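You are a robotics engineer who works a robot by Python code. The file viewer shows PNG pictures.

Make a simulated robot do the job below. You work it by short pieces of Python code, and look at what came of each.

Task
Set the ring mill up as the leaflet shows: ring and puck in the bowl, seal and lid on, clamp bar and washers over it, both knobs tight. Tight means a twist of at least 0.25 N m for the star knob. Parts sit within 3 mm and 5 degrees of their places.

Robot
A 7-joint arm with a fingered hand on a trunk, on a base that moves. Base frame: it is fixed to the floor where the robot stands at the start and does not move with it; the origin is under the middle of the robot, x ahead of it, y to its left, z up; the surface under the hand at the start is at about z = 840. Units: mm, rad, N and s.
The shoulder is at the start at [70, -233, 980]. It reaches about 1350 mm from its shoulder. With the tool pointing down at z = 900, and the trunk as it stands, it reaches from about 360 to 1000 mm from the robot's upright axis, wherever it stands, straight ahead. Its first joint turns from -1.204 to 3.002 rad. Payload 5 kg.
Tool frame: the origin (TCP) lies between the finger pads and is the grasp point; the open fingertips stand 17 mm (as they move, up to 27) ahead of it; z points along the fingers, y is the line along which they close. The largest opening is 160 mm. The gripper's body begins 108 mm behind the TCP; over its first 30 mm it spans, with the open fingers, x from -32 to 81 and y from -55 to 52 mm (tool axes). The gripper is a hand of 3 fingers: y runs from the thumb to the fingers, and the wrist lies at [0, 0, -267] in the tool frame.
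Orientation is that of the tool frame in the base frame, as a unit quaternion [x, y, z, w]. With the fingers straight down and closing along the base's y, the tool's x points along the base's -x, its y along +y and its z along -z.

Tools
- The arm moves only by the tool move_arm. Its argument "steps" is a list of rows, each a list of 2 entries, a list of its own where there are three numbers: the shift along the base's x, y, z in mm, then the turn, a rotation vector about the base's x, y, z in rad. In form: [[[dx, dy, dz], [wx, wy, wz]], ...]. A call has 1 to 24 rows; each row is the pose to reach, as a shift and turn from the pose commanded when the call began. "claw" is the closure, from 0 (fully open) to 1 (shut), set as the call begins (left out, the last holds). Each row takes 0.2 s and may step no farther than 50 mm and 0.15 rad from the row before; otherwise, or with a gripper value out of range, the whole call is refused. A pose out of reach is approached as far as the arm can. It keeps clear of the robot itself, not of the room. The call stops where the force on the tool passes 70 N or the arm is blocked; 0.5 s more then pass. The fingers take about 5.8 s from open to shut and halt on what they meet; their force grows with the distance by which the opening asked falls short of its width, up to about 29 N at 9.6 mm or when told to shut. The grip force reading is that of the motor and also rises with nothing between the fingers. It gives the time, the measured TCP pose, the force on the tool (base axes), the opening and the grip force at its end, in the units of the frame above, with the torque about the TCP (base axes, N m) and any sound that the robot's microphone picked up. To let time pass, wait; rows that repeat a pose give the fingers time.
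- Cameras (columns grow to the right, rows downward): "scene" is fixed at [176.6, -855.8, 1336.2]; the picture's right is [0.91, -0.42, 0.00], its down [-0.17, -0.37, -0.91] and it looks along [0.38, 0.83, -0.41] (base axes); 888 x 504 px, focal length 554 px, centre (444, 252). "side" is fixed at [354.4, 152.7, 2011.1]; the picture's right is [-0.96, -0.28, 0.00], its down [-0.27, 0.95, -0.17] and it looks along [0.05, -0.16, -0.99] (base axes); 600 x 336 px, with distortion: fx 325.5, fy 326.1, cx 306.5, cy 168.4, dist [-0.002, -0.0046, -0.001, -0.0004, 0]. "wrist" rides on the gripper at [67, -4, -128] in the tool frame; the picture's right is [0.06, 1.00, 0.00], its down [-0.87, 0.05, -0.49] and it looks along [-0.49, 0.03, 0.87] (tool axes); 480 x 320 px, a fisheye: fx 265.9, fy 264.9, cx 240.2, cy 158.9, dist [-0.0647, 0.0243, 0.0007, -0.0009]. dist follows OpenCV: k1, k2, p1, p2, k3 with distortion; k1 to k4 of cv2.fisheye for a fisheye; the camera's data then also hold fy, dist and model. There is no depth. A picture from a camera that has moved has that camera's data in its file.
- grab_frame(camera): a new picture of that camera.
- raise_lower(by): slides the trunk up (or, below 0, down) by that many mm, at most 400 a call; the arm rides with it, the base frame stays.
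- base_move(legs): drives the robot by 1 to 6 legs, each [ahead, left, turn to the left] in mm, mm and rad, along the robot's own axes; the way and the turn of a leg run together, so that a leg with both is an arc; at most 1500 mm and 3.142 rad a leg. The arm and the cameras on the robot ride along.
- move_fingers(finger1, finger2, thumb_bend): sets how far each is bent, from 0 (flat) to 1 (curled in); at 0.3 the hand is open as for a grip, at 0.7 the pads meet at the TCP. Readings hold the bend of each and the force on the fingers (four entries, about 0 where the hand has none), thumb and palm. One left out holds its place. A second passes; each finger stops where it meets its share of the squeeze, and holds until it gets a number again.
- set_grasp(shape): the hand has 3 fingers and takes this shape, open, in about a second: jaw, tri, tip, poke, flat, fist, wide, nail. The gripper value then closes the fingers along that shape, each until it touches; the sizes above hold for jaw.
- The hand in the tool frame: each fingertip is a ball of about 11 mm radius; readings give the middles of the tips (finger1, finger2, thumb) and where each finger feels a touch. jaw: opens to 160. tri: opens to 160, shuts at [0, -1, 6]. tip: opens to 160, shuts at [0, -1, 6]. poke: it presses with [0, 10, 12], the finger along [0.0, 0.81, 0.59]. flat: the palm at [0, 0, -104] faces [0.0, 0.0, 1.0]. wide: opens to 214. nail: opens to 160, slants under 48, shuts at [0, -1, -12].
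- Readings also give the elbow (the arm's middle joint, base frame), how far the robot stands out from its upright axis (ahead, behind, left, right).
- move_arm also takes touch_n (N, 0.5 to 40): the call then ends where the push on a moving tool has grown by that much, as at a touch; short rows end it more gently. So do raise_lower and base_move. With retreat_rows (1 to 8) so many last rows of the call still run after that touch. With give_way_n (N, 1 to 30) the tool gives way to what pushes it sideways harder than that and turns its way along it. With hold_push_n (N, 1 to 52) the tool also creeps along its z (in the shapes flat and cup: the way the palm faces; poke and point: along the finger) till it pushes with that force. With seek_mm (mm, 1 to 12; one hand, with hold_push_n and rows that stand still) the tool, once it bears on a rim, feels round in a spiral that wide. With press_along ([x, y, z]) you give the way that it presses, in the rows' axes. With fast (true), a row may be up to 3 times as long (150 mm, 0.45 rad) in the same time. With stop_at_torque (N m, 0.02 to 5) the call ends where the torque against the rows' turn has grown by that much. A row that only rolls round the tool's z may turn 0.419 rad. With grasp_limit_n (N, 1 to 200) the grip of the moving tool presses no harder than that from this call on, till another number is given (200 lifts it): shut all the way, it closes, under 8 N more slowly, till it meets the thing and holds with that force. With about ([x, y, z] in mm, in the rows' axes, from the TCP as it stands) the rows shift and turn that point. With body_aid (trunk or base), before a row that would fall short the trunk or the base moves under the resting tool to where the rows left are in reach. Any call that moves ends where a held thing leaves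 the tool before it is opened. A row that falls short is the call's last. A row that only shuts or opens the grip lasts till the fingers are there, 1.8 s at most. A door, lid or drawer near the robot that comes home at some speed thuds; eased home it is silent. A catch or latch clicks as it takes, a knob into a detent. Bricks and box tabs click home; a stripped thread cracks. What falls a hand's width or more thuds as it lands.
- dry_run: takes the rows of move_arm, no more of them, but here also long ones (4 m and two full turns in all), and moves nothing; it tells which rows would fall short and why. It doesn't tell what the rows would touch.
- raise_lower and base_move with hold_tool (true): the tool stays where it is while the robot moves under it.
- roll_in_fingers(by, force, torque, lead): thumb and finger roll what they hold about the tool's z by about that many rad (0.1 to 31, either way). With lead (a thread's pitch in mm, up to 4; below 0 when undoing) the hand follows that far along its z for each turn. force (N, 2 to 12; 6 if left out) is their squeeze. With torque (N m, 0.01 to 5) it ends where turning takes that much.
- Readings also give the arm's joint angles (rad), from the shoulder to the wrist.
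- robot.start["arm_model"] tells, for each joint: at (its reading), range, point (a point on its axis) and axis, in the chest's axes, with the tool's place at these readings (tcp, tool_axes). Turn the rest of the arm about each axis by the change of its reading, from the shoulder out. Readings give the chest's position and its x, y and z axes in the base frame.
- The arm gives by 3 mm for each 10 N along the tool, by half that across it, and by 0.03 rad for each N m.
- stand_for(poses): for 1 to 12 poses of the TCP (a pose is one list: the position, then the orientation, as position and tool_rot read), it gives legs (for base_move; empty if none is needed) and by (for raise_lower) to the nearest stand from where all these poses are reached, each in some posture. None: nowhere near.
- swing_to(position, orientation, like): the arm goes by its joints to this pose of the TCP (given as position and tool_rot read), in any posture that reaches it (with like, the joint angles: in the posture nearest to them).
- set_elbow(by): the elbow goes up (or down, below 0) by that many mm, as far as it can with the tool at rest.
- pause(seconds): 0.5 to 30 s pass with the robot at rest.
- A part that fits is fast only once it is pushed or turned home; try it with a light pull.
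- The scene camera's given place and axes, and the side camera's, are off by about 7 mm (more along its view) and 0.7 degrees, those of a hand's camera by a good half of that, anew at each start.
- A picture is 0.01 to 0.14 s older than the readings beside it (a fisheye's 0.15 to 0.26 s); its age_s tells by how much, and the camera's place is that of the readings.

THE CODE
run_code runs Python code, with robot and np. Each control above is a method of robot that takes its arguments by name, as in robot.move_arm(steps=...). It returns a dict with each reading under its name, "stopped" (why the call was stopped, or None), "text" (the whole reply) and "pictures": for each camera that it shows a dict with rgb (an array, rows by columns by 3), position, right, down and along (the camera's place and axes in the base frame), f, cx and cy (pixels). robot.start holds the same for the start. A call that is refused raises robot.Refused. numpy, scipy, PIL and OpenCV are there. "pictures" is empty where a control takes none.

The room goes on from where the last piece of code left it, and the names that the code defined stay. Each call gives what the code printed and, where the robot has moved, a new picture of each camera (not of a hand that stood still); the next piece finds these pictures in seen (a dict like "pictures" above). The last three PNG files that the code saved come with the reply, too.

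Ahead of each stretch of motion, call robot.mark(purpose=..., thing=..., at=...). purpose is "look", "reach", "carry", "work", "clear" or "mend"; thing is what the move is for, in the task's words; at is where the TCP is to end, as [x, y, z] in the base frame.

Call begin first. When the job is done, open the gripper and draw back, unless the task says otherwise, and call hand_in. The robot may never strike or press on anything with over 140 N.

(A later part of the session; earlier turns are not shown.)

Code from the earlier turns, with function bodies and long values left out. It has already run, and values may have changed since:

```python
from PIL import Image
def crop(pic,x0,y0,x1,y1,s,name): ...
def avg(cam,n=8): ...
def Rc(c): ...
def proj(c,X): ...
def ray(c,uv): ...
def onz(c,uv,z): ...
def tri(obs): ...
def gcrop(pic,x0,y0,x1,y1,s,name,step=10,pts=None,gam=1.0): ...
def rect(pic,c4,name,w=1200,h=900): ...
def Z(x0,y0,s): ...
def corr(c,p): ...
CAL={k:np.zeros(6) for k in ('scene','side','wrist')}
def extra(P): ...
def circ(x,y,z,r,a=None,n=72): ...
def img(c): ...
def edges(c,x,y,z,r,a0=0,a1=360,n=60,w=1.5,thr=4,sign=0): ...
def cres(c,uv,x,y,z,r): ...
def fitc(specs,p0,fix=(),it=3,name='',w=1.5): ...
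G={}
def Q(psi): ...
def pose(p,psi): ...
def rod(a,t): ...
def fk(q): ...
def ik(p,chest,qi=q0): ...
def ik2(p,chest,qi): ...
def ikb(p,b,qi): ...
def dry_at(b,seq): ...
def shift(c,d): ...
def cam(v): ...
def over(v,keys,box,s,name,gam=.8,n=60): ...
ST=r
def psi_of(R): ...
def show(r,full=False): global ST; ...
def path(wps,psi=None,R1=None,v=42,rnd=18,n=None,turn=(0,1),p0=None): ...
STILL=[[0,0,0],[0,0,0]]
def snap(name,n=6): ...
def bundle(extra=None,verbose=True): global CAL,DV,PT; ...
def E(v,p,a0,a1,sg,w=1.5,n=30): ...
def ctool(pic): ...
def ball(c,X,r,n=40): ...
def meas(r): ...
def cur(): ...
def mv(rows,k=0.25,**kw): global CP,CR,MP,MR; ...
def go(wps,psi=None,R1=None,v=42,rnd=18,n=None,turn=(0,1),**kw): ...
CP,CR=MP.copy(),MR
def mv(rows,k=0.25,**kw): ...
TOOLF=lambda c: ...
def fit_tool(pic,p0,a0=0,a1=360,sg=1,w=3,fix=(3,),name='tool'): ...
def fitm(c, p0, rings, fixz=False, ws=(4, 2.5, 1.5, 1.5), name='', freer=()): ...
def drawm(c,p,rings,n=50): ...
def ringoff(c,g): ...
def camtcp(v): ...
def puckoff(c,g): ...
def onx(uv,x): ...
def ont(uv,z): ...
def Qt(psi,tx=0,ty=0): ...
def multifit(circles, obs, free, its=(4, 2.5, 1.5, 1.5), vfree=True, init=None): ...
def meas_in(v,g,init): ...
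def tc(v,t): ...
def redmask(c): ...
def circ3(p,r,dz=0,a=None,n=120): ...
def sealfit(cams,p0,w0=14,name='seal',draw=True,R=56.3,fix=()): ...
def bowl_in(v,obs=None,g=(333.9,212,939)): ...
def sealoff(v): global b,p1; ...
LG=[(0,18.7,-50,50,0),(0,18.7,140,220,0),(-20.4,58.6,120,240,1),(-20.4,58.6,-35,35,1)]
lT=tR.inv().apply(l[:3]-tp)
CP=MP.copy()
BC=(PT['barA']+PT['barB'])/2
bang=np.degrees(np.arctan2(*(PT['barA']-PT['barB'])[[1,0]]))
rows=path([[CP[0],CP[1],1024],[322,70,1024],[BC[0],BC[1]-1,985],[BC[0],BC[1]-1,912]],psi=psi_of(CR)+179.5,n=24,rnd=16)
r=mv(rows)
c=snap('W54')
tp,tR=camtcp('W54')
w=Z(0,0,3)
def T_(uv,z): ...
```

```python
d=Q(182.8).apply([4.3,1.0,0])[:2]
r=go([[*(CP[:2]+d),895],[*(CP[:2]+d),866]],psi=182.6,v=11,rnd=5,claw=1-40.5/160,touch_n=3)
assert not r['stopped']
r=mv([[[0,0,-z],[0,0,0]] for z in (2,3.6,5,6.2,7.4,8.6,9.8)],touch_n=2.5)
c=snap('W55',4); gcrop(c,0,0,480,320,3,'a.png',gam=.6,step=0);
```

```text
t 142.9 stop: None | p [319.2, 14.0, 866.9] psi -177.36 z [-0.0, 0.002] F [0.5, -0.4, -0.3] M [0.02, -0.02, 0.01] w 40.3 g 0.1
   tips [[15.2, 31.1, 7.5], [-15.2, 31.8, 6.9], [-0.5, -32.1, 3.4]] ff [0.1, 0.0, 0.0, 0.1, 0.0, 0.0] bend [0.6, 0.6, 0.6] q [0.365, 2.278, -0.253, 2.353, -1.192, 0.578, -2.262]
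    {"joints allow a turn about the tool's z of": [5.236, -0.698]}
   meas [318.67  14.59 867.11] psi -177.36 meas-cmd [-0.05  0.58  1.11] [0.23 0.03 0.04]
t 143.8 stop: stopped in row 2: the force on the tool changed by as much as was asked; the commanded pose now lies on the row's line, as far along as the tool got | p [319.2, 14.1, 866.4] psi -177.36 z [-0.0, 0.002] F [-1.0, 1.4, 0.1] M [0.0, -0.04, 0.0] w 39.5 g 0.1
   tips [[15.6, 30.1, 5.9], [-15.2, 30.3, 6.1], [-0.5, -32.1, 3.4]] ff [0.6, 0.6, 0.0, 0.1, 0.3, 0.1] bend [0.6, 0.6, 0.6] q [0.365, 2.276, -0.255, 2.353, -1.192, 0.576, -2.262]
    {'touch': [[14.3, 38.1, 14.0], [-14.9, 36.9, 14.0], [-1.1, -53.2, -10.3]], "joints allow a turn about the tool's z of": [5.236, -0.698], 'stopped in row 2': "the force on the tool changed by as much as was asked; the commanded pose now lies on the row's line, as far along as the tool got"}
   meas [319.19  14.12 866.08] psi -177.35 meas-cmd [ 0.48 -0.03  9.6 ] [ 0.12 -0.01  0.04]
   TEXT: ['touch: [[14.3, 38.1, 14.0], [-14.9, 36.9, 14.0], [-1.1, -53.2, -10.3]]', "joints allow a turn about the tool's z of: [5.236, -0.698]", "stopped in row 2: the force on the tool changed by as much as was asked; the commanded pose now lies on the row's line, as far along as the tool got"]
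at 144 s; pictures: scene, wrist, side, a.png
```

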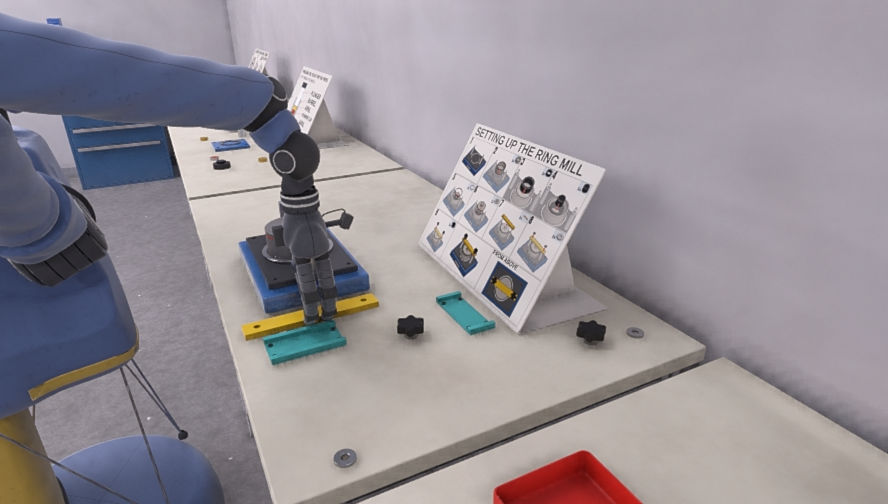

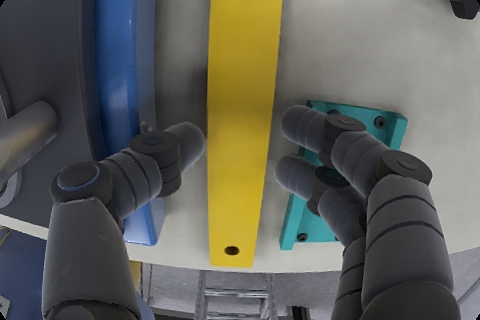

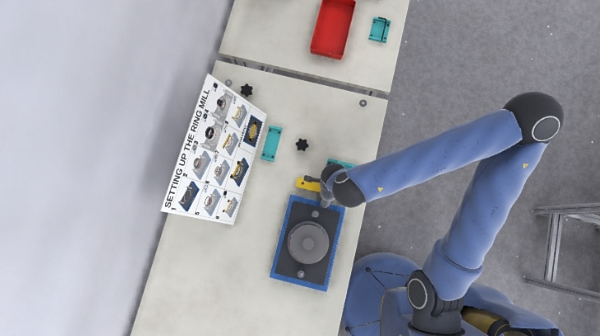

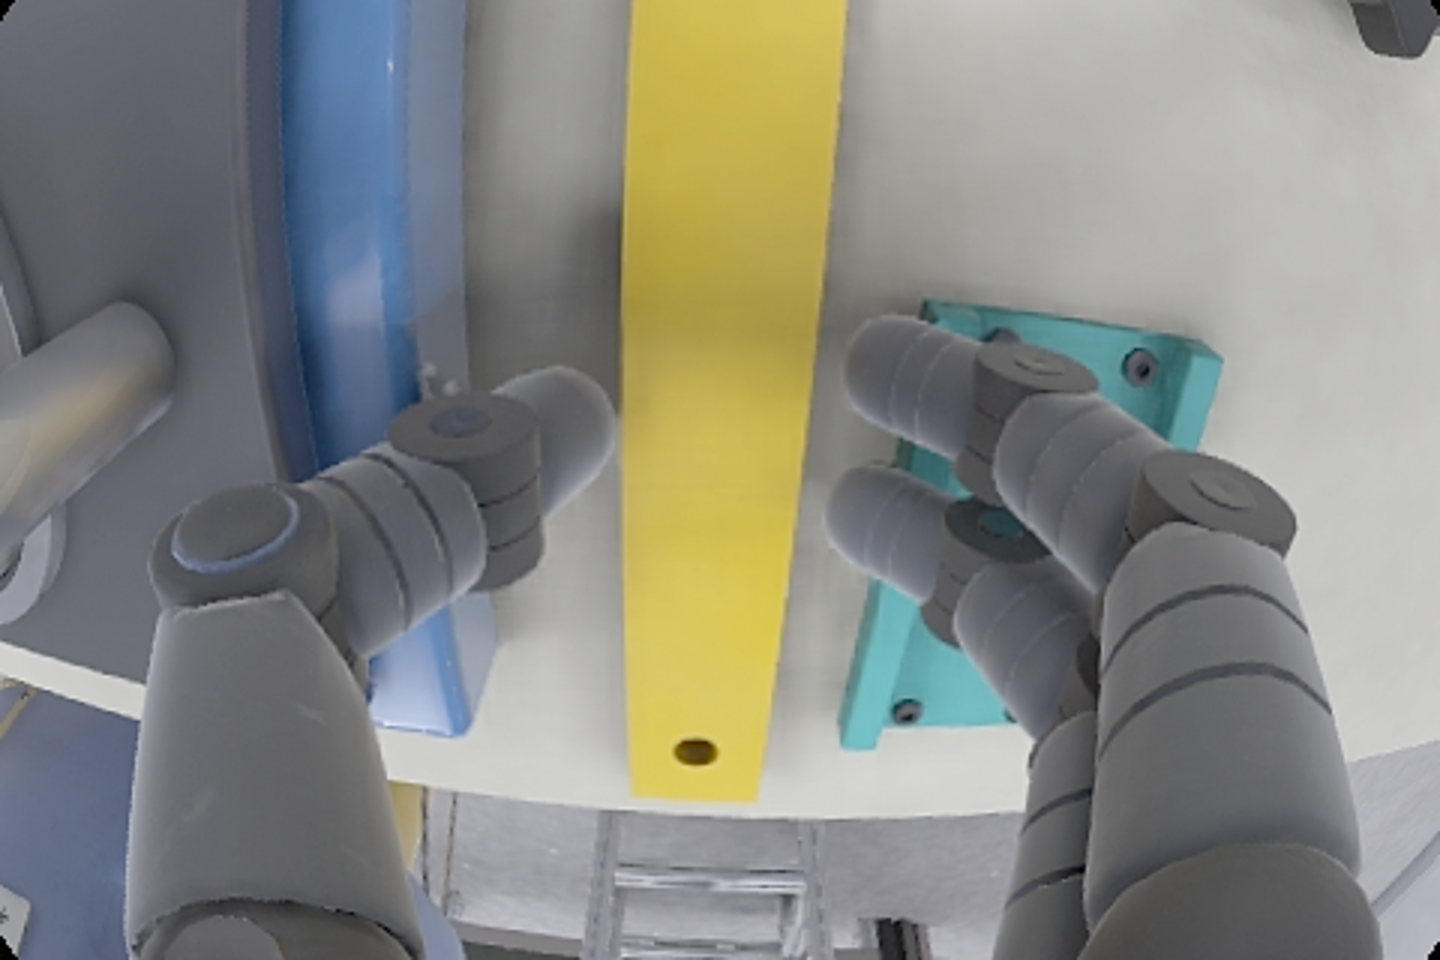

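```python
r=mv([[[0,0,-z],[0,0,0]] for z in (.3,1.5,3,4.5,5.5)],claw=1-32/160,grasp_limit_n=4,k=0)
r=mv([STILL]*4,hold_push_n=5)
c=snap('W56',4); gcrop(c,60,60,420,300,3.5,'a.png',gam=.6,step=0);
```

```text
t 145.6 stop: None | p [319.2, 14.2, 862.7] psi -177.36 z [0.002, 0.002] F [-1.7, 2.4, 5.9] M [0.06, 0.0, -0.01] w 32.5 g 0.1
   tips [[15.1, 25.9, 6.6], [-15.2, 25.9, 7.0], [-0.3, -28.2, 5.3]] ff [0.7, 1.5, 0.1, 0.0, 3.8, 0.1] bend [0.62, 0.62, 0.61] q [0.363, 2.271, -0.26, 2.354, -1.19, 0.567, -2.26]
    {'touch': [[15.1, 37.9, 9.8], [-15.0, 36.0, 9.9], [-1.0, -19.6, 9.8]], "joints allow a turn about the tool's z of": [5.236, -0.698]}
   meas [318.43  14.11 862.09] psi -177.28 meas-cmd [-0.9   0.2   1.53] [ 0.01 -0.1   0.07]
t 146.8 stop: None | p [319.3, 14.2, 862.4] psi -177.36 z [0.0019, 0.004] F [-1.5, 3.0, 3.8] M [0.12, 0.03, 0.01] w 32.2 g 0.0
   tips [[15.1, 25.9, 6.6], [-15.0, 25.8, 5.3], [0.2, -29.2, 4.9]] ff [0.9, 1.3, 0.0, 0.0, 5.8, 0.0] bend [0.62, 0.62, 0.62] q [0.365, 2.269, -0.262, 2.354, -1.189, 0.567, -2.26]
    {'mean force': [-0.92, 2.14, 5.32], 'touch': [[15.0, 37.8, 8.9], [-14.7, 36.9, 9.2], [-0.4, -19.8, 9.9]], "joints allow a turn about the tool's z of": [5.236, -0.698]}
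   meas [318.44  14.35 862.25] psi -177.31 meas-cmd [-0.9   0.44  1.7 ] [ 0.12 -0.08  0.05]
   TEXT: ['mean force: [-0.92, 2.14, 5.32]', 'touch: [[15.0, 37.8, 8.9], [-14.7, 36.9, 9.2], [-0.4, -19.8, 9.9]]', "joints allow a turn about the tool's z of: [5.236, -0.698]"]
at 147 s; pictures: scene, wrist, side, a.png
```

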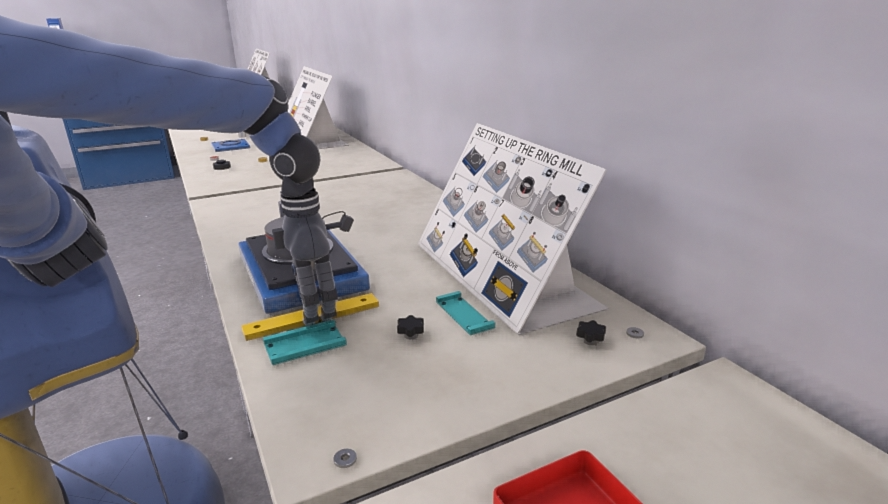

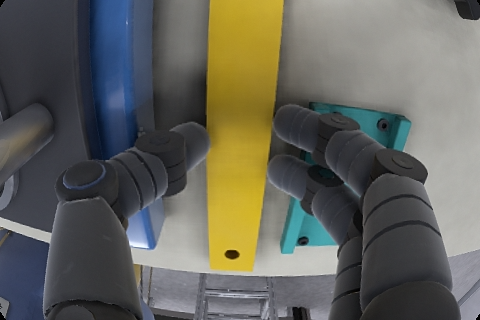

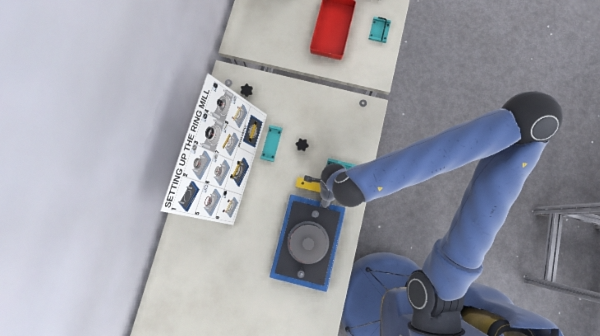

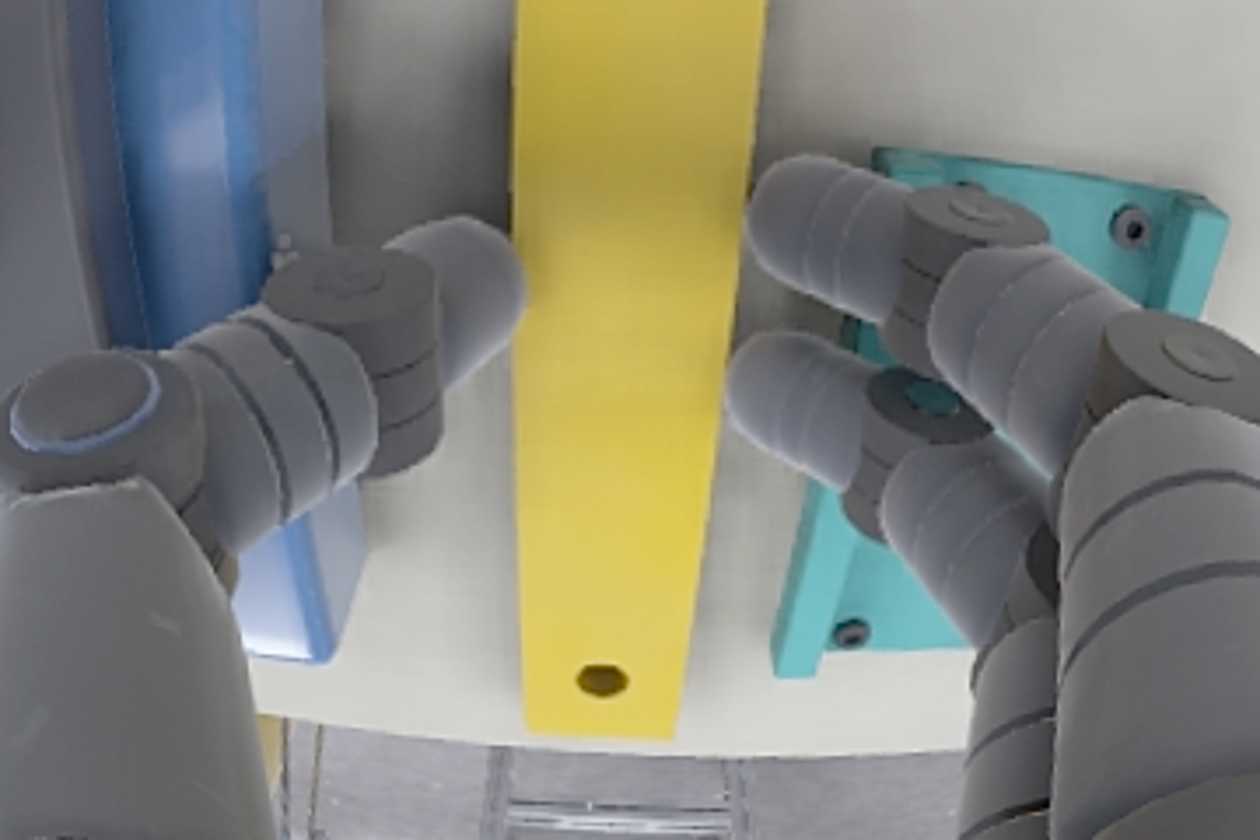

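```python
d=Q(182.8).apply([0,-1.3,0])
r=mv([[(d*u).tolist(),[0,0,0]] for u in (.5,1,1)],hold_push_n=8)
r=mv([STILL],claw=1,grasp_limit_n=200,k=0)
c=snap('W57',4); gcrop(c,60,60,420,300,3.5,'a.png',gam=.6,step=0);
```

```text
t 147.9 stop: None | p [318.8, 14.3, 862.2] psi -177.36 z [0.002, 0.002] F [-1.5, 3.5, 9.1] M [-0.01, 0.0, 0.01] w 32.7 g 0.0
   tips [[15.1, 25.9, 6.6], [-15.0, 25.8, 5.3], [0.2, -28.0, 5.3]] ff [3.4, 3.8, 0.0, 0.0, 6.5, 0.0] bend [0.62, 0.62, 0.62] q [0.363, 2.269, -0.26, 2.356, -1.189, 0.564, -2.258]
    {'touch': [[14.8, 35.1, 8.8], [-15.3, 34.1, 8.9], [-0.7, -18.6, 8.6]], "joints allow a turn about the tool's z of": [5.236, -0.698]}
   meas [318.7   14.51 861.19] psi -177.38 meas-cmd [ 0.1  -0.69  0.08] [-0.09 -0.05 -0.07]
   TEXT: ['touch: [[14.8, 35.1, 8.8], [-15.3, 34.1, 8.9], [-0.7, -18.6, 8.6]]', "joints allow a turn about the tool's z of: [5.236, -0.698]"]
t 148.8 stop: None | p [318.0, 14.2, 860.9] psi -177.36 z [0.0019, 0.004] F [-1.7, 2.7, 7.2] M [0.09, 0.02, 0.01] w 31.2 g 13.5
   tips [[15.1, 23.7, 6.2], [-14.4, 23.6, 6.0], [-0.1, -26.0, 4.1]] ff [10.0, 9.1, 0.0, 0.0, 21.5, 0.0] bend [0.64, 0.63, 0.62] q [0.365, 2.267, -0.262, 2.354, -1.189, 0.564, -2.26]
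    {'mean force': [-1.17, 2.24, 7.75], 'touch': [[15.4, 17.3, 9.1], [-15.4, 17.0, 8.9], [-0.2, -18.1, 8.6]], "joints allow a turn about the tool's z of": [5.236, -0.698]}
   meas [318.38  14.36 861.37] psi -177.34 meas-cmd [-0.54  0.37  2.91] [ 0.14 -0.01  0.04]
at 149 s; pictures: scene, wrist, side, a.png
```

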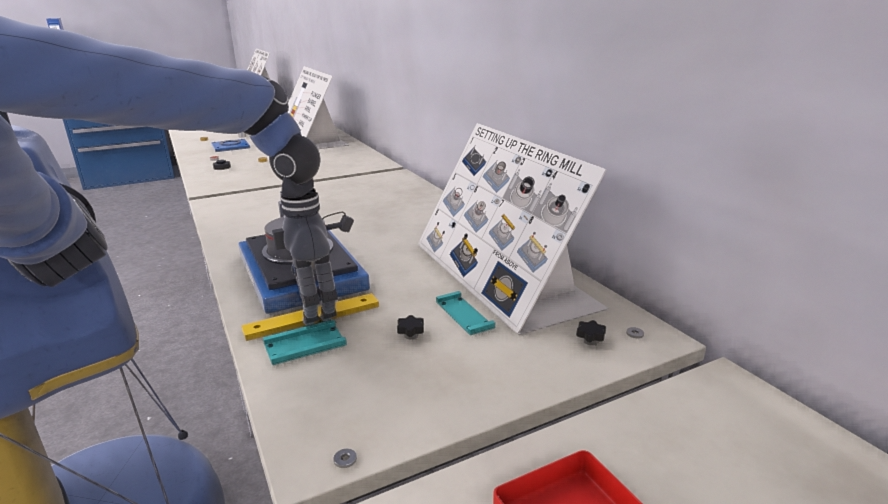

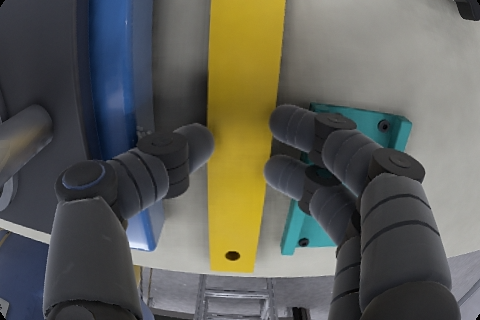

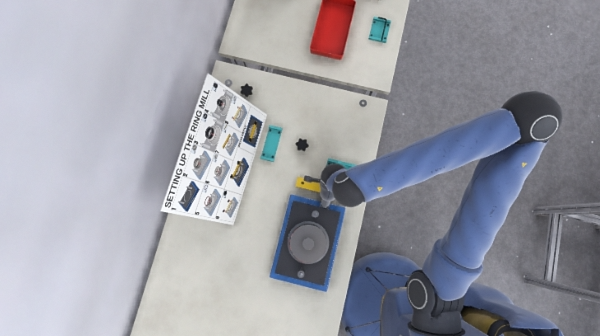

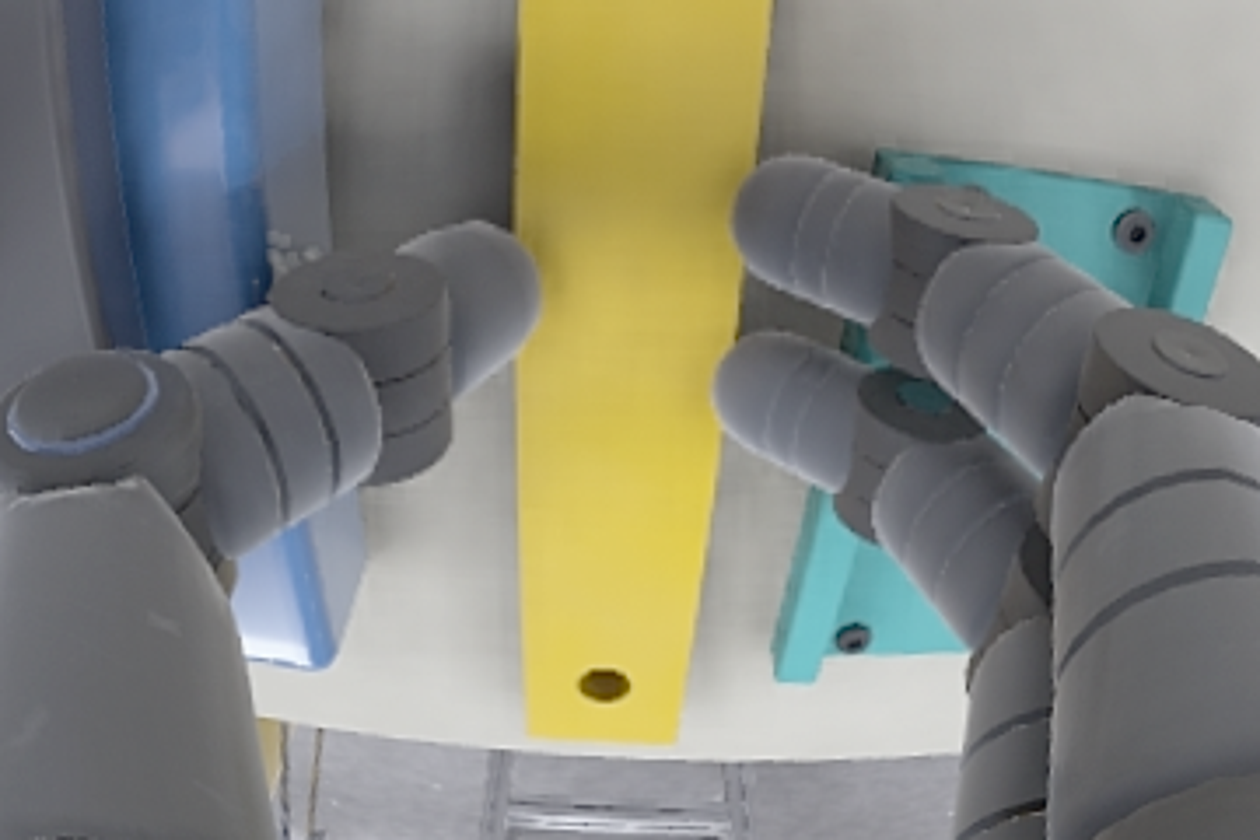

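```python
print(onz(cam('W9'),[Z(170,0,5)(773,143)],840.3), PT['leafc'],PT['leafc2'])
u=np.array([np.cos(np.radians(2.2)),np.sin(np.radians(2.2)),0]); L=150
robot.mark(purpose="work",thing="clamp bar",at=(MP+u*L).tolist())
k=np.arange(14)+.5; sp=np.minimum(1,np.minimum(k/3,(14-k)/2.5)); s=np.cumsum(sp)/sp.sum()*L
r=mv([[(u*x).tolist(),[0,0,0]] for x in s],hold_push_n=11)
c=snap('W58',4); gcrop(c,0,0,480,320,3,'a.png',gam=.6,step=0);
```

```text
[[435.96  73.7  840.3 ]] [ 609.53 -188.78  845.85] [603.1  230.82 846.22]
t 152.0 stop: None | p [467.2, 19.8, 860.3] psi -177.25 z [-0.0, 0.002] F [-5.9, -0.3, 11.3] M [0.06, 0.06, -0.03] w 30.7 g 12.8
   tips [[15.0, 25.0, 5.3], [-14.8, 25.1, 5.6], [-0.1, -26.0, 4.1]] ff [6.7, 6.2, 0.0, 0.0, 13.7, 0.1] bend [0.63, 0.63, 0.62] q [-0.031, 2.274, -0.035, 2.061, -1.133, 0.574, -2.314]
    {'touch': [[14.9, 16.4, 7.6], [-15.3, 17.0, 7.8], [0.0, -19.3, 8.3]], "joints allow a turn about the tool's z of": [5.236, -0.698]}
   meas [466.92  20.18 860.82] psi -177.28 meas-cmd [-1.89  0.43  2.35] [0.   0.21 0.1 ]
   TEXT: ['touch: [[14.9, 16.4, 7.6], [-15.3, 17.0, 7.8], [0.0, -19.3, 8.3]]', "joints allow a turn about the tool's z of: [5.236, -0.698]"]
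at 152 s; pictures: scene, wrist, side, a.png
```

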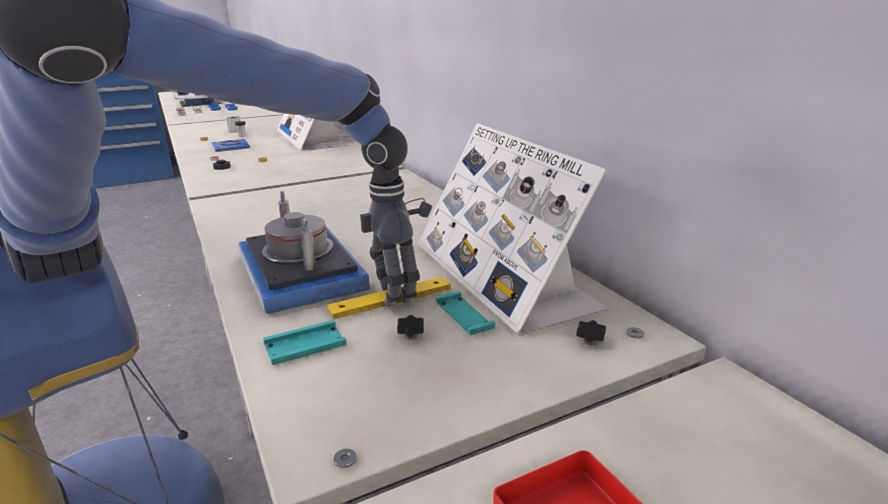

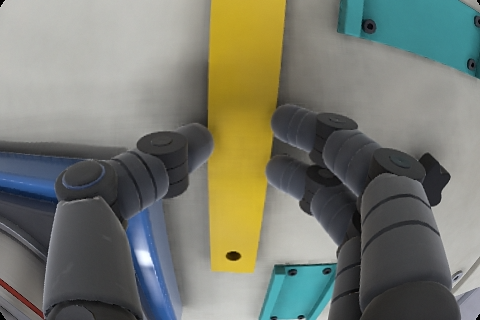

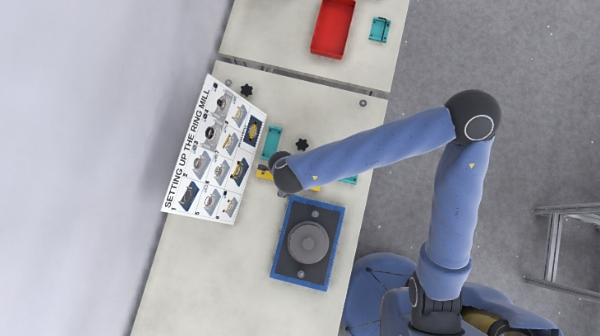

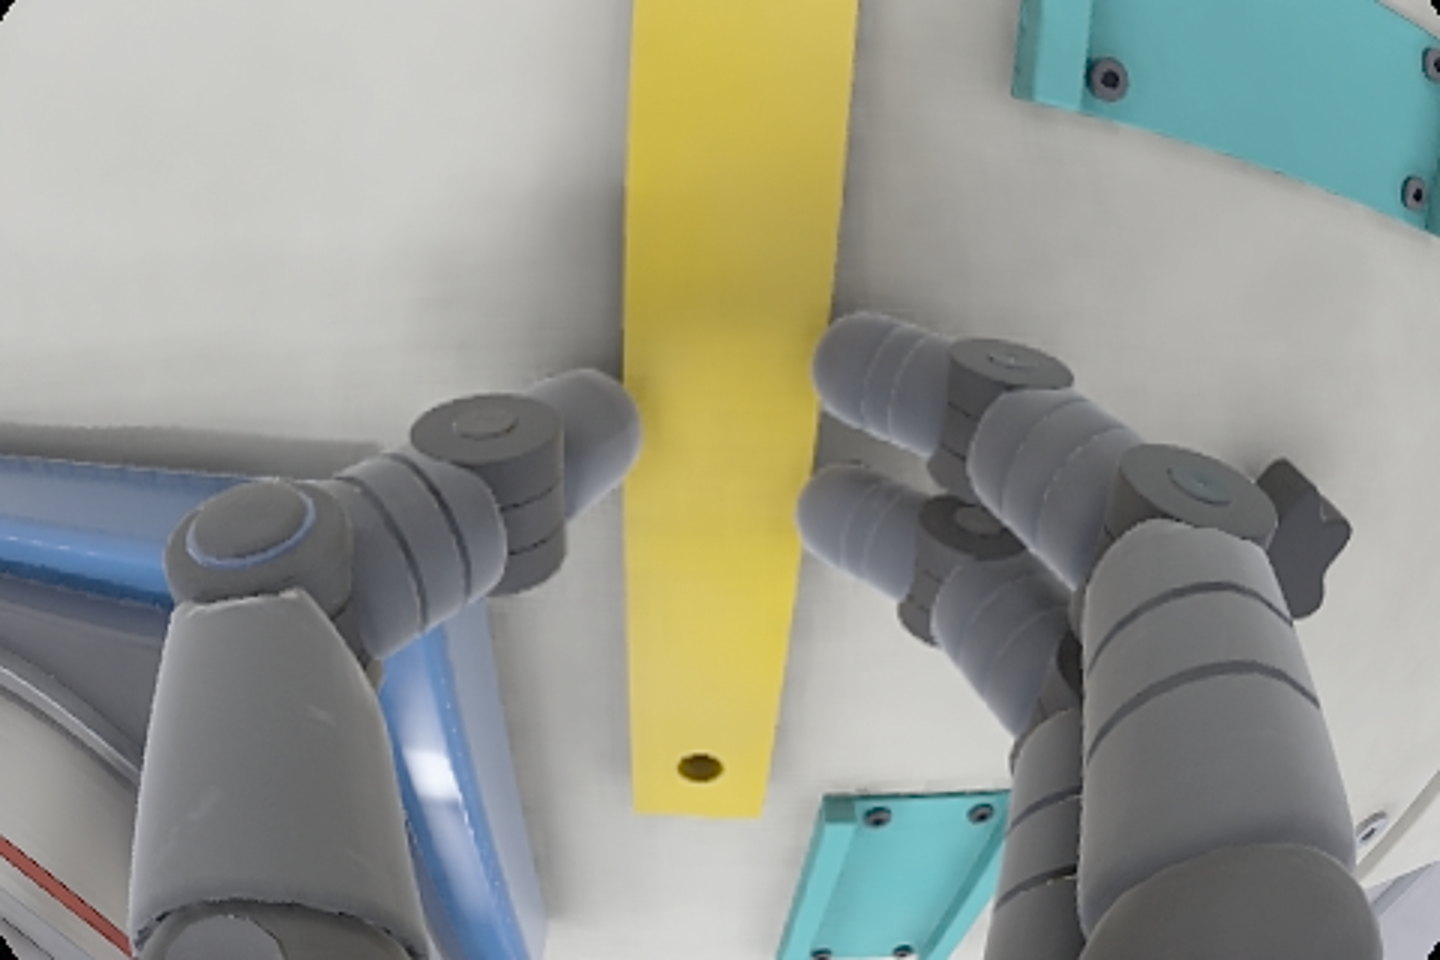

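```python
robot.mark(purpose="reach",thing="clamp bar",at=[467,20,839])
P_=MP.copy()
r=go([[P_[0],P_[1],882]],v=9,psi=182.7,claw=1-44/160,k=.4)
r=show(robot.set_grasp(shape='nail'))
r=go([[P_[0],P_[1],874]],n=6,psi=182.7,claw=1-44/160)
r=mv([STILL],claw=1-44/160,k=0) if r['width']>47 else r
c=snap('W59',4); gcrop(c,0,0,480,320,3,'a.png',gam=.6,step=0);
```

```text
t 153.3 stop: None | p [468.4, 19.1, 882.4] psi -177.36 z [-0.0039, -0.0041] F [0.0, -0.4, 0.1] M [0.0, -0.04, 0.01] w 43.7 g 0.1
   tips [[15.4, 32.9, 7.4], [-15.0, 31.6, 6.2], [-0.8, -34.3, 4.5]] ff [0.0, 0.0, 0.0, 0.1, 0.1, 0.0] bend [0.59, 0.59, 0.59] q [-0.016, 2.302, -0.028, 2.049, -1.15, 0.609, -2.328]
    {"joints allow a turn about the tool's z of": [5.236, -0.698]}
   meas [468.12  19.03 882.57] psi -177.37 meas-cmd [ 1.21 -1.15  0.57] [-0.2   0.2  -0.07]
t 154.2 stop: None | p [468.3, 19.2, 882.3] psi -177.36 z [-0.0039, -0.0041] F [0.1, -0.1, 0.3] M [0.0, 0.0, -0.03] w 159.6 g 0.0
   tips [[15.3, 88.7, 7.2], [-15.1, 89.2, 7.1], [0.4, -91.5, 5.8]] ff [0.1, 0.0, 0.0, 0.0, 0.1, 0.1] bend [0.31, 0.31, 0.31] q [-0.017, 2.302, -0.026, 2.049, -1.15, 0.609, -2.327]
t 157.9 stop: None | p [466.8, 20.3, 872.9] psi -177.36 z [-0.0039, -0.0041] F [0.3, -1.1, 0.0] M [0.01, 0.04, 0.04] w 42.2 g 0.1
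   tips [[14.4, 31.7, -12.4], [-15.0, 32.0, -11.6], [0.7, -33.2, -13.5]] ff [0.0, 0.1, 0.0, 0.0, 0.0, 0.1] bend [0.63, 0.64, 0.5] q [-0.023, 2.293, -0.028, 2.058, -1.143, 0.593, -2.316]
    {"joints allow a turn about the tool's z of": [5.236, -0.698]}
   meas [466.29  20.69 873.43] psi -177.35 meas-cmd [-0.63  0.51 -0.57] [-0.16  0.22 -0.05]
at 158 s; pictures: scene, wrist, side, a.png
```

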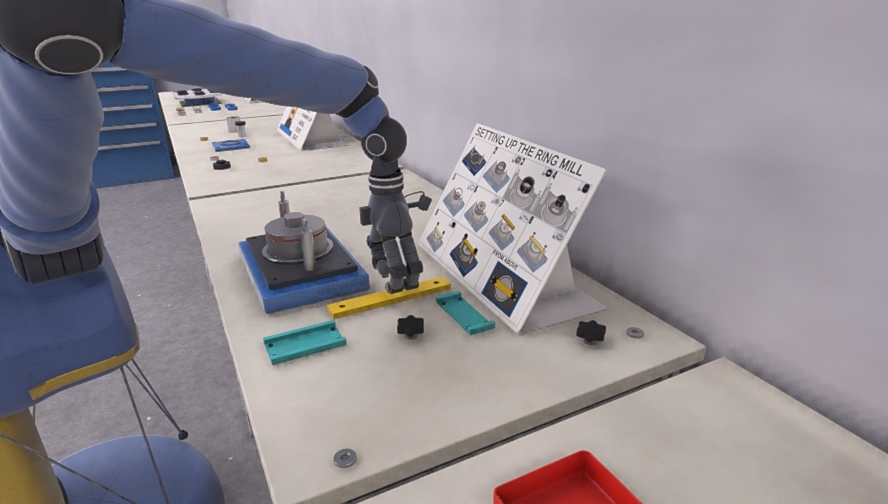

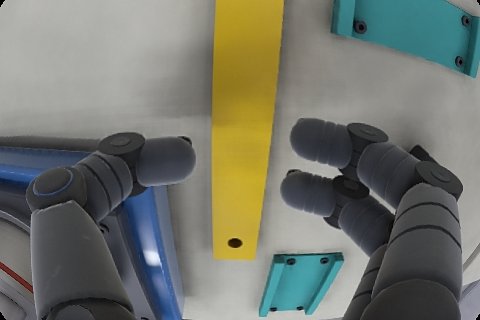

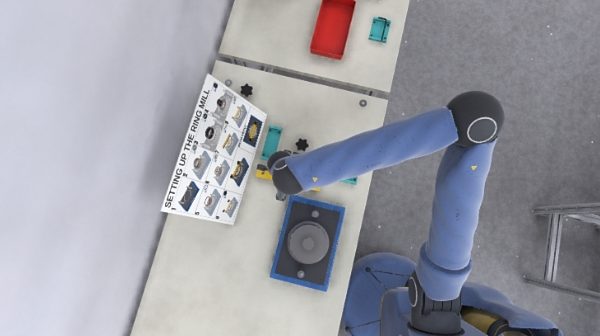

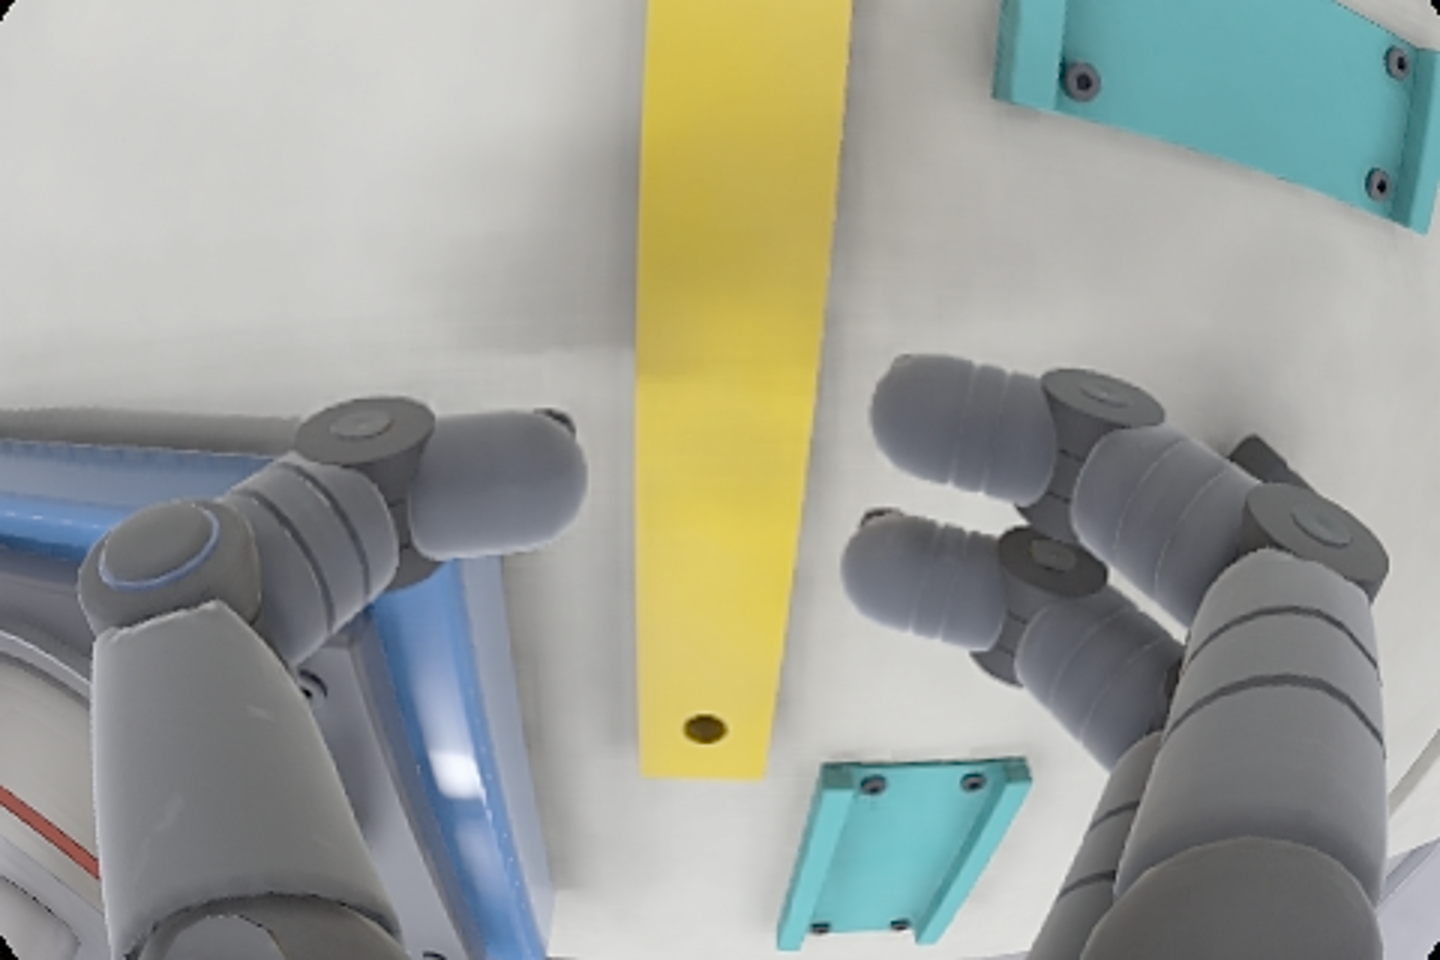

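```python
tp,tR=camtcp('W59')
a_,b_,h_=T_((637,380),852.6),T_((818,380),852.6),T_((705,728),852.6); print(a_,b_,h_)
d=Q(182.8).apply([h_[0]+94.5,(a_[1]+b_[1])/2+.3,0])[:2]; print(d); assert np.linalg.norm(d)<6
r=go([[*(CP[:2]+d),864],[*(CP[:2]+d),841.5]],psi=182.7,v=9,rnd=3,touch_n=5)
r=mv([STILL]*5,hold_push_n=3)
assert MP[2]<842
r=mv([STILL]*4,hold_push_n=3,claw=1,grasp_limit_n=200)
c=snap('W60',4); gcrop(c,0,0,480,320,3,'a.png',gam=.6,step=0);
```

```text
[  4.42 -16.97  21.36] [ 6.64 18.93 21.36] [-95.55   1.34  21.36]
[-0.99 -1.33]
t 159.8 stop: None | p [467.1, 19.1, 840.8] psi -177.36 z [-0.0039, -0.0041] F [-0.3, 0.1, -0.6] M [-0.02, -0.02, -0.02] w 42.2 g 0.1
   tips [[14.4, 31.7, -12.4], [-15.0, 32.0, -11.6], [0.7, -33.2, -13.5]] ff [0.1, 0.0, 0.0, 0.0, 0.0, 0.1] bend [0.63, 0.64, 0.5] q [-0.047, 2.262, -0.042, 2.079, -1.119, 0.538, -2.299]
    {"joints allow a turn about the tool's z of": [5.236, -0.698]}
   meas [466.61  19.13 840.18] psi -177.37 meas-cmd [ 0.84  0.16 -1.32] [-0.24  0.21 -0.07]
t 161.1 stop: None | p [466.9, 19.4, 838.1] psi -177.36 z [-0.0019, -0.004] F [1.1, -0.5, 4.3] M [-0.06, 0.0, 0.05] w 42.8 g 0.2
   tips [[14.4, 31.7, -12.4], [-15.0, 32.0, -11.6], [0.7, -33.2, -13.5]] ff [1.2, 1.6, 0.0, 0.2, 1.2, 0.1] bend [0.63, 0.64, 0.5] q [-0.047, 2.26, -0.044, 2.08, -1.119, 0.534, -2.297]
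    {'mean force': [0.48, -0.18, 2.44], 'touch': [[17.4, 26.4, -1.1], [-14.5, 26.2, -1.3], [0.2, -33.8, -1.1]], "joints allow a turn about the tool's z of": [5.236, -0.698]}
   meas [466.71  19.4  838.23] psi -177.32 meas-cmd [ 0.72  0.38 -2.94] [-0.17  0.06 -0.01]
   TEXT: ['mean force: [0.48, -0.18, 2.44]', 'touch: [[17.4, 26.4, -1.1], [-14.5, 26.2, -1.3], [0.2, -33.8, -1.1]]', "joints allow a turn about the tool's z of: [5.236, -0.698]"]
t 163.4 stop: None | p [465.4, 19.1, 837.6] psi -177.25 z [-0.0039, -0.0041] F [-1.2, 2.2, 3.7] M [0.01, 0.02, 0.04] w 30.7 g 28.7
   tips [[15.1, 24.5, -12.9], [-14.8, 24.7, -13.1], [0.2, -27.7, -14.2]] ff [12.4, 13.8, 0.1, 0.0, 28.4, 0.0] bend [0.69, 0.69, 0.52] q [-0.049, 2.258, -0.044, 2.08, -1.117, 0.534, -2.299]
    {'mean force': [-0.85, 0.83, 2.95], 'touch': [[15.2, 17.7, -12.6], [-14.8, 16.3, -12.1], [-0.1, -20.0, -12.6]], "joints allow a turn about the tool's z of": [5.236, -0.698]}
   meas [465.77  19.23 838.02] psi -177.23 meas-cmd [-0.77 -0.25  1.08] [0.05 0.1  0.09]
   TEXT: ['mean force: [-0.85, 0.83, 2.95]', 'touch: [[15.2, 17.7, -12.6], [-14.8, 16.3, -12.1], [-0.1, -20.0, -12.6]]', "joints allow a turn about the tool's z of: [5.236, -0.698]"]
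at 163 s; pictures: scene, wrist, side, a.png
```

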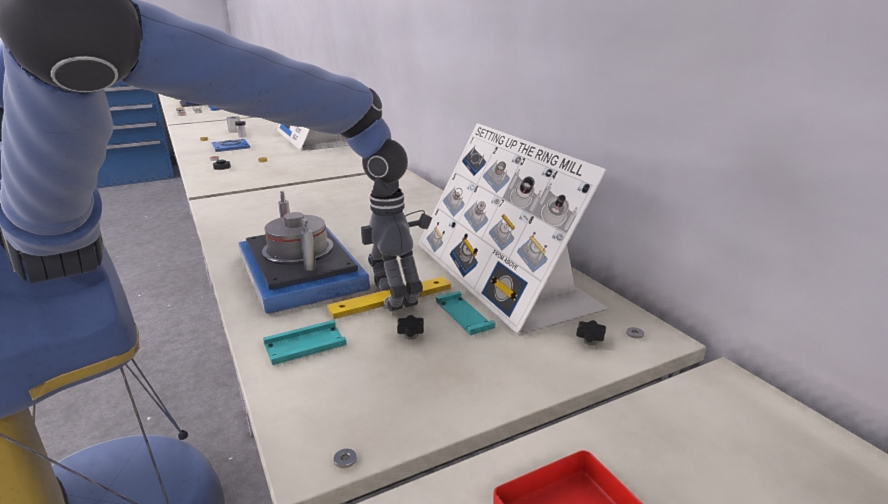

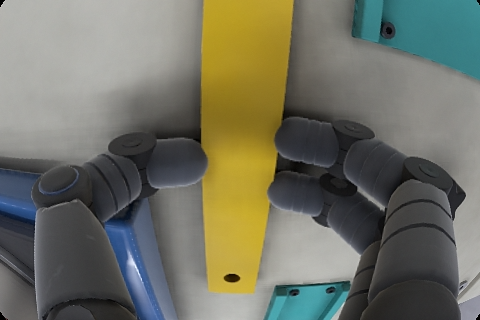

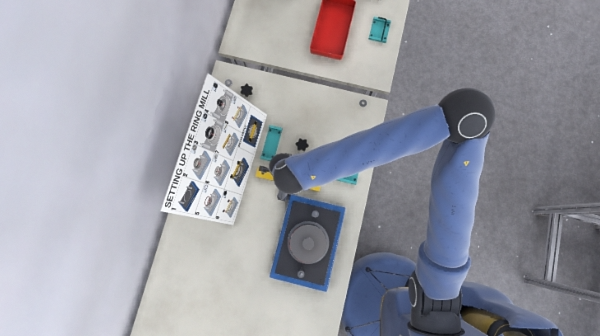

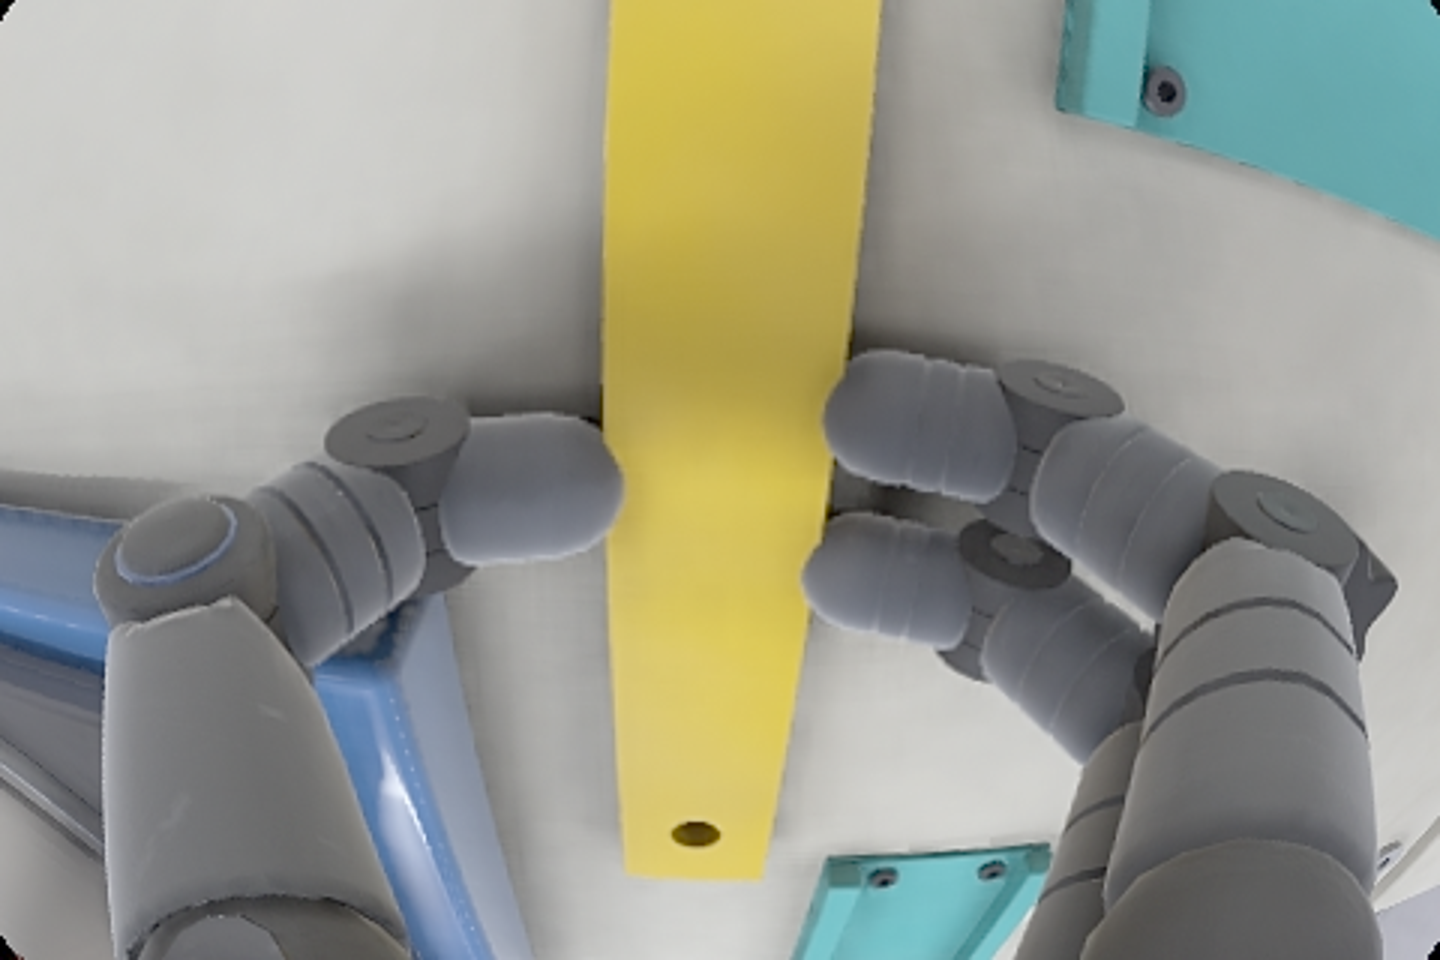

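```python
import inspect
print(CP,MP,psi_of(CR),psi_of(MR))
print(PT)
print(ST)
```

```text
[465.95  18.9  836.91] [465.77  19.23 838.02] -177.22807507995384 -177.22807507995384
{'barA': array([409.33,  20.48, 852.71]), 'barB': array([220.3 ,  11.15, 852.74]), 'barc1': array([433.74,   4.85, 852.59]), 'barc2': array([431.47,  39.85, 852.79]), 'barc3': array([198.86,  -8.87, 852.7 ]), 'barc4': array([197.18,  27.39, 852.6 ]), 't1a': array([336.18, -40.58, 845.29]), 't1b': array([232.8 , -44.18, 845.27]), 't1c': array([337.85, -74.27, 845.4 ]), 't2a': array([541.6 , -41.82, 845.12]), 't2b': array([575.65, -40.86, 845.15]), 't2c': array([ 545.32, -136.14,  845.38]), 't2d': array([ 579.68, -134.96,  845.28]), 'lidtop': array([ 477.36, -283.64,  873.12]), 'washFar': array([ 786.69, -268.33,  844.7 ]), 'washNear': array([ 276.98, -332.07,  844.72]), 'tabc': array([ 864.35, -344.22,  839.64]), 'leafc': array([ 609.53, -188.78,  845.85]), 'leaffoot': array([ 801.52, -183.1 ,  841.38]), 'pl1': array([421.86,  92.04, 888.94]), 'pl2': array([255.52,  86.37, 889.01]), 'pl3': array([245.44, 331.52, 888.89]), 'pl4': array([412.04, 339.08, 888.84]), 'postR': array([338.01, 117.45, 965.9 ]), 'postL': array([329.78, 306.4 , 965.74]), 'puck': array([514.78, 200.46, 869.92]), 'ring': array([526.25, 106.  , 870.55]), 'studR': array([338.4 , 118.16, 988.49]), 'studL': array([329.79, 305.46, 989.39]), 'leafc2': array([603.1 , 230.82, 846.22]), 'bl3': array([228.78, 350.18, 875.06]), 'bl4': array([425.54, 359.31, 873.91]), 'sc4': array([399.17, 324.7 , 892.32]), 'sc1': array([407.7 , 105.08, 893.78])}
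{'stopped': None, 'text': "t: 163.4\nposition: [465.4, 19.1, 837.6]\ntool_rot: [1.0, 0.024, -0.002, 0.002]\ncontact_force: [-1.2, 2.2, 3.7]\nmean force: [-0.85, 0.83, 2.95]\nmoment: [0.01, 0.02, 0.04]\nwidth: 30.7\ngrasp_force: 28.7\nshape: nail\nbend: [0.69, 0.69, 0.52]\nfinger forces: [12.4, 13.8, 0.1, 0.0, 28.4, 0.0]\nfingertips: [[15.1, 24.5, -12.9], [-14.8, 24.7, -13.1], [0.2, -27.7, -14.2]]\ntouch: [[15.2, 17.7, -12.6], [-14.8, 16.3, -12.1], [-0.1, -20.0, -12.6]]\njoint angles: [-0.049, 2.258, -0.044, 2.08, -1.117, 0.534, -2.299]\nelbow: [87.2, -157.4, 1331.0]\njoints allow a turn about the tool's z of: [5.236, -0.698]\ntrunk travel left (down, up): [-369.0, 571.0]\nrobot x, y, heading: [-201.7, 453.5, 0.253]\nstands out: [627.0, 280.0, 280.0, 774.0]\nchest position: [-197.7, 451.9, 978.4]\nchest axes: [[0.9681, 0.2507, -0.0021], [-0.2507, 0.968, 0.0052], [0.0033, -0.0045, 1.0]]", 't': 163.4, 'position': [465.4, 19.1, 837.6], 'tool_rot': [1.0, 0.024, -0.002, 0.002], 'contact_force': [-1.2, 2.2, 3.7], 'mean force': [-0.85, 0.83, 2.95], 'moment': [0.01, 0.02, 0.04], 'width': 30.7, 'grasp_force': 28.7, 'shape': 'nail', 'bend': [0.69, 0.69, 0.52], 'finger forces': [12.4, 13.8, 0.1, 0.0, 28.4, 0.0], 'fingertips': [[15.1, 24.5, -12.9], [-14.8, 24.7, -13.1], [0.2, -27.7, -14.2]], 'touch': [[15.2, 17.7, -12.6], [-14.8, 16.3, -12.1], [-0.1, -20.0, -12.6]], 'joint angles': [-0.049, 2.258, -0.044, 2.08, -1.117, 0.534, -2.299], 'elbow': [87.2, -157.4, 1331.0], "joints allow a turn about the tool's z of": [5.236, -0.698], 'trunk travel left (down, up)': [-369.0, 571.0], 'robot x, y, heading': [-201.7, 453.5, 0.253], 'stands out': [627.0, 280.0, 280.0, 774.0], 'chest position': [-197.7, 451.9, 978.4], 'chest axes': [[0.9681, 0.2507, -0.0021], [-0.2507, 0.968, 0.0052], [0.0033, -0.0045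, 1.0]], 'pictures': {}}
at 163 s; pictures: none, as the robot has not moved
```

```python
cs=corr(avg('scene',4),CAL['scene']); cd=corr(avg('side',4),CAL['side'])
Image.fromarray(cs['rgb']).resize((1332,756),Image.BICUBIC).save('a.png')
Image.fromarray(cd['rgb']).resize((1200,672),Image.BICUBIC).save('b.png')
Image.fromarray(cam('W60')['rgb']).resize((960,640),Image.BICUBIC).save('c.png')
```

```text
at 163 s; pictures: a.png, b.png, c.png
```

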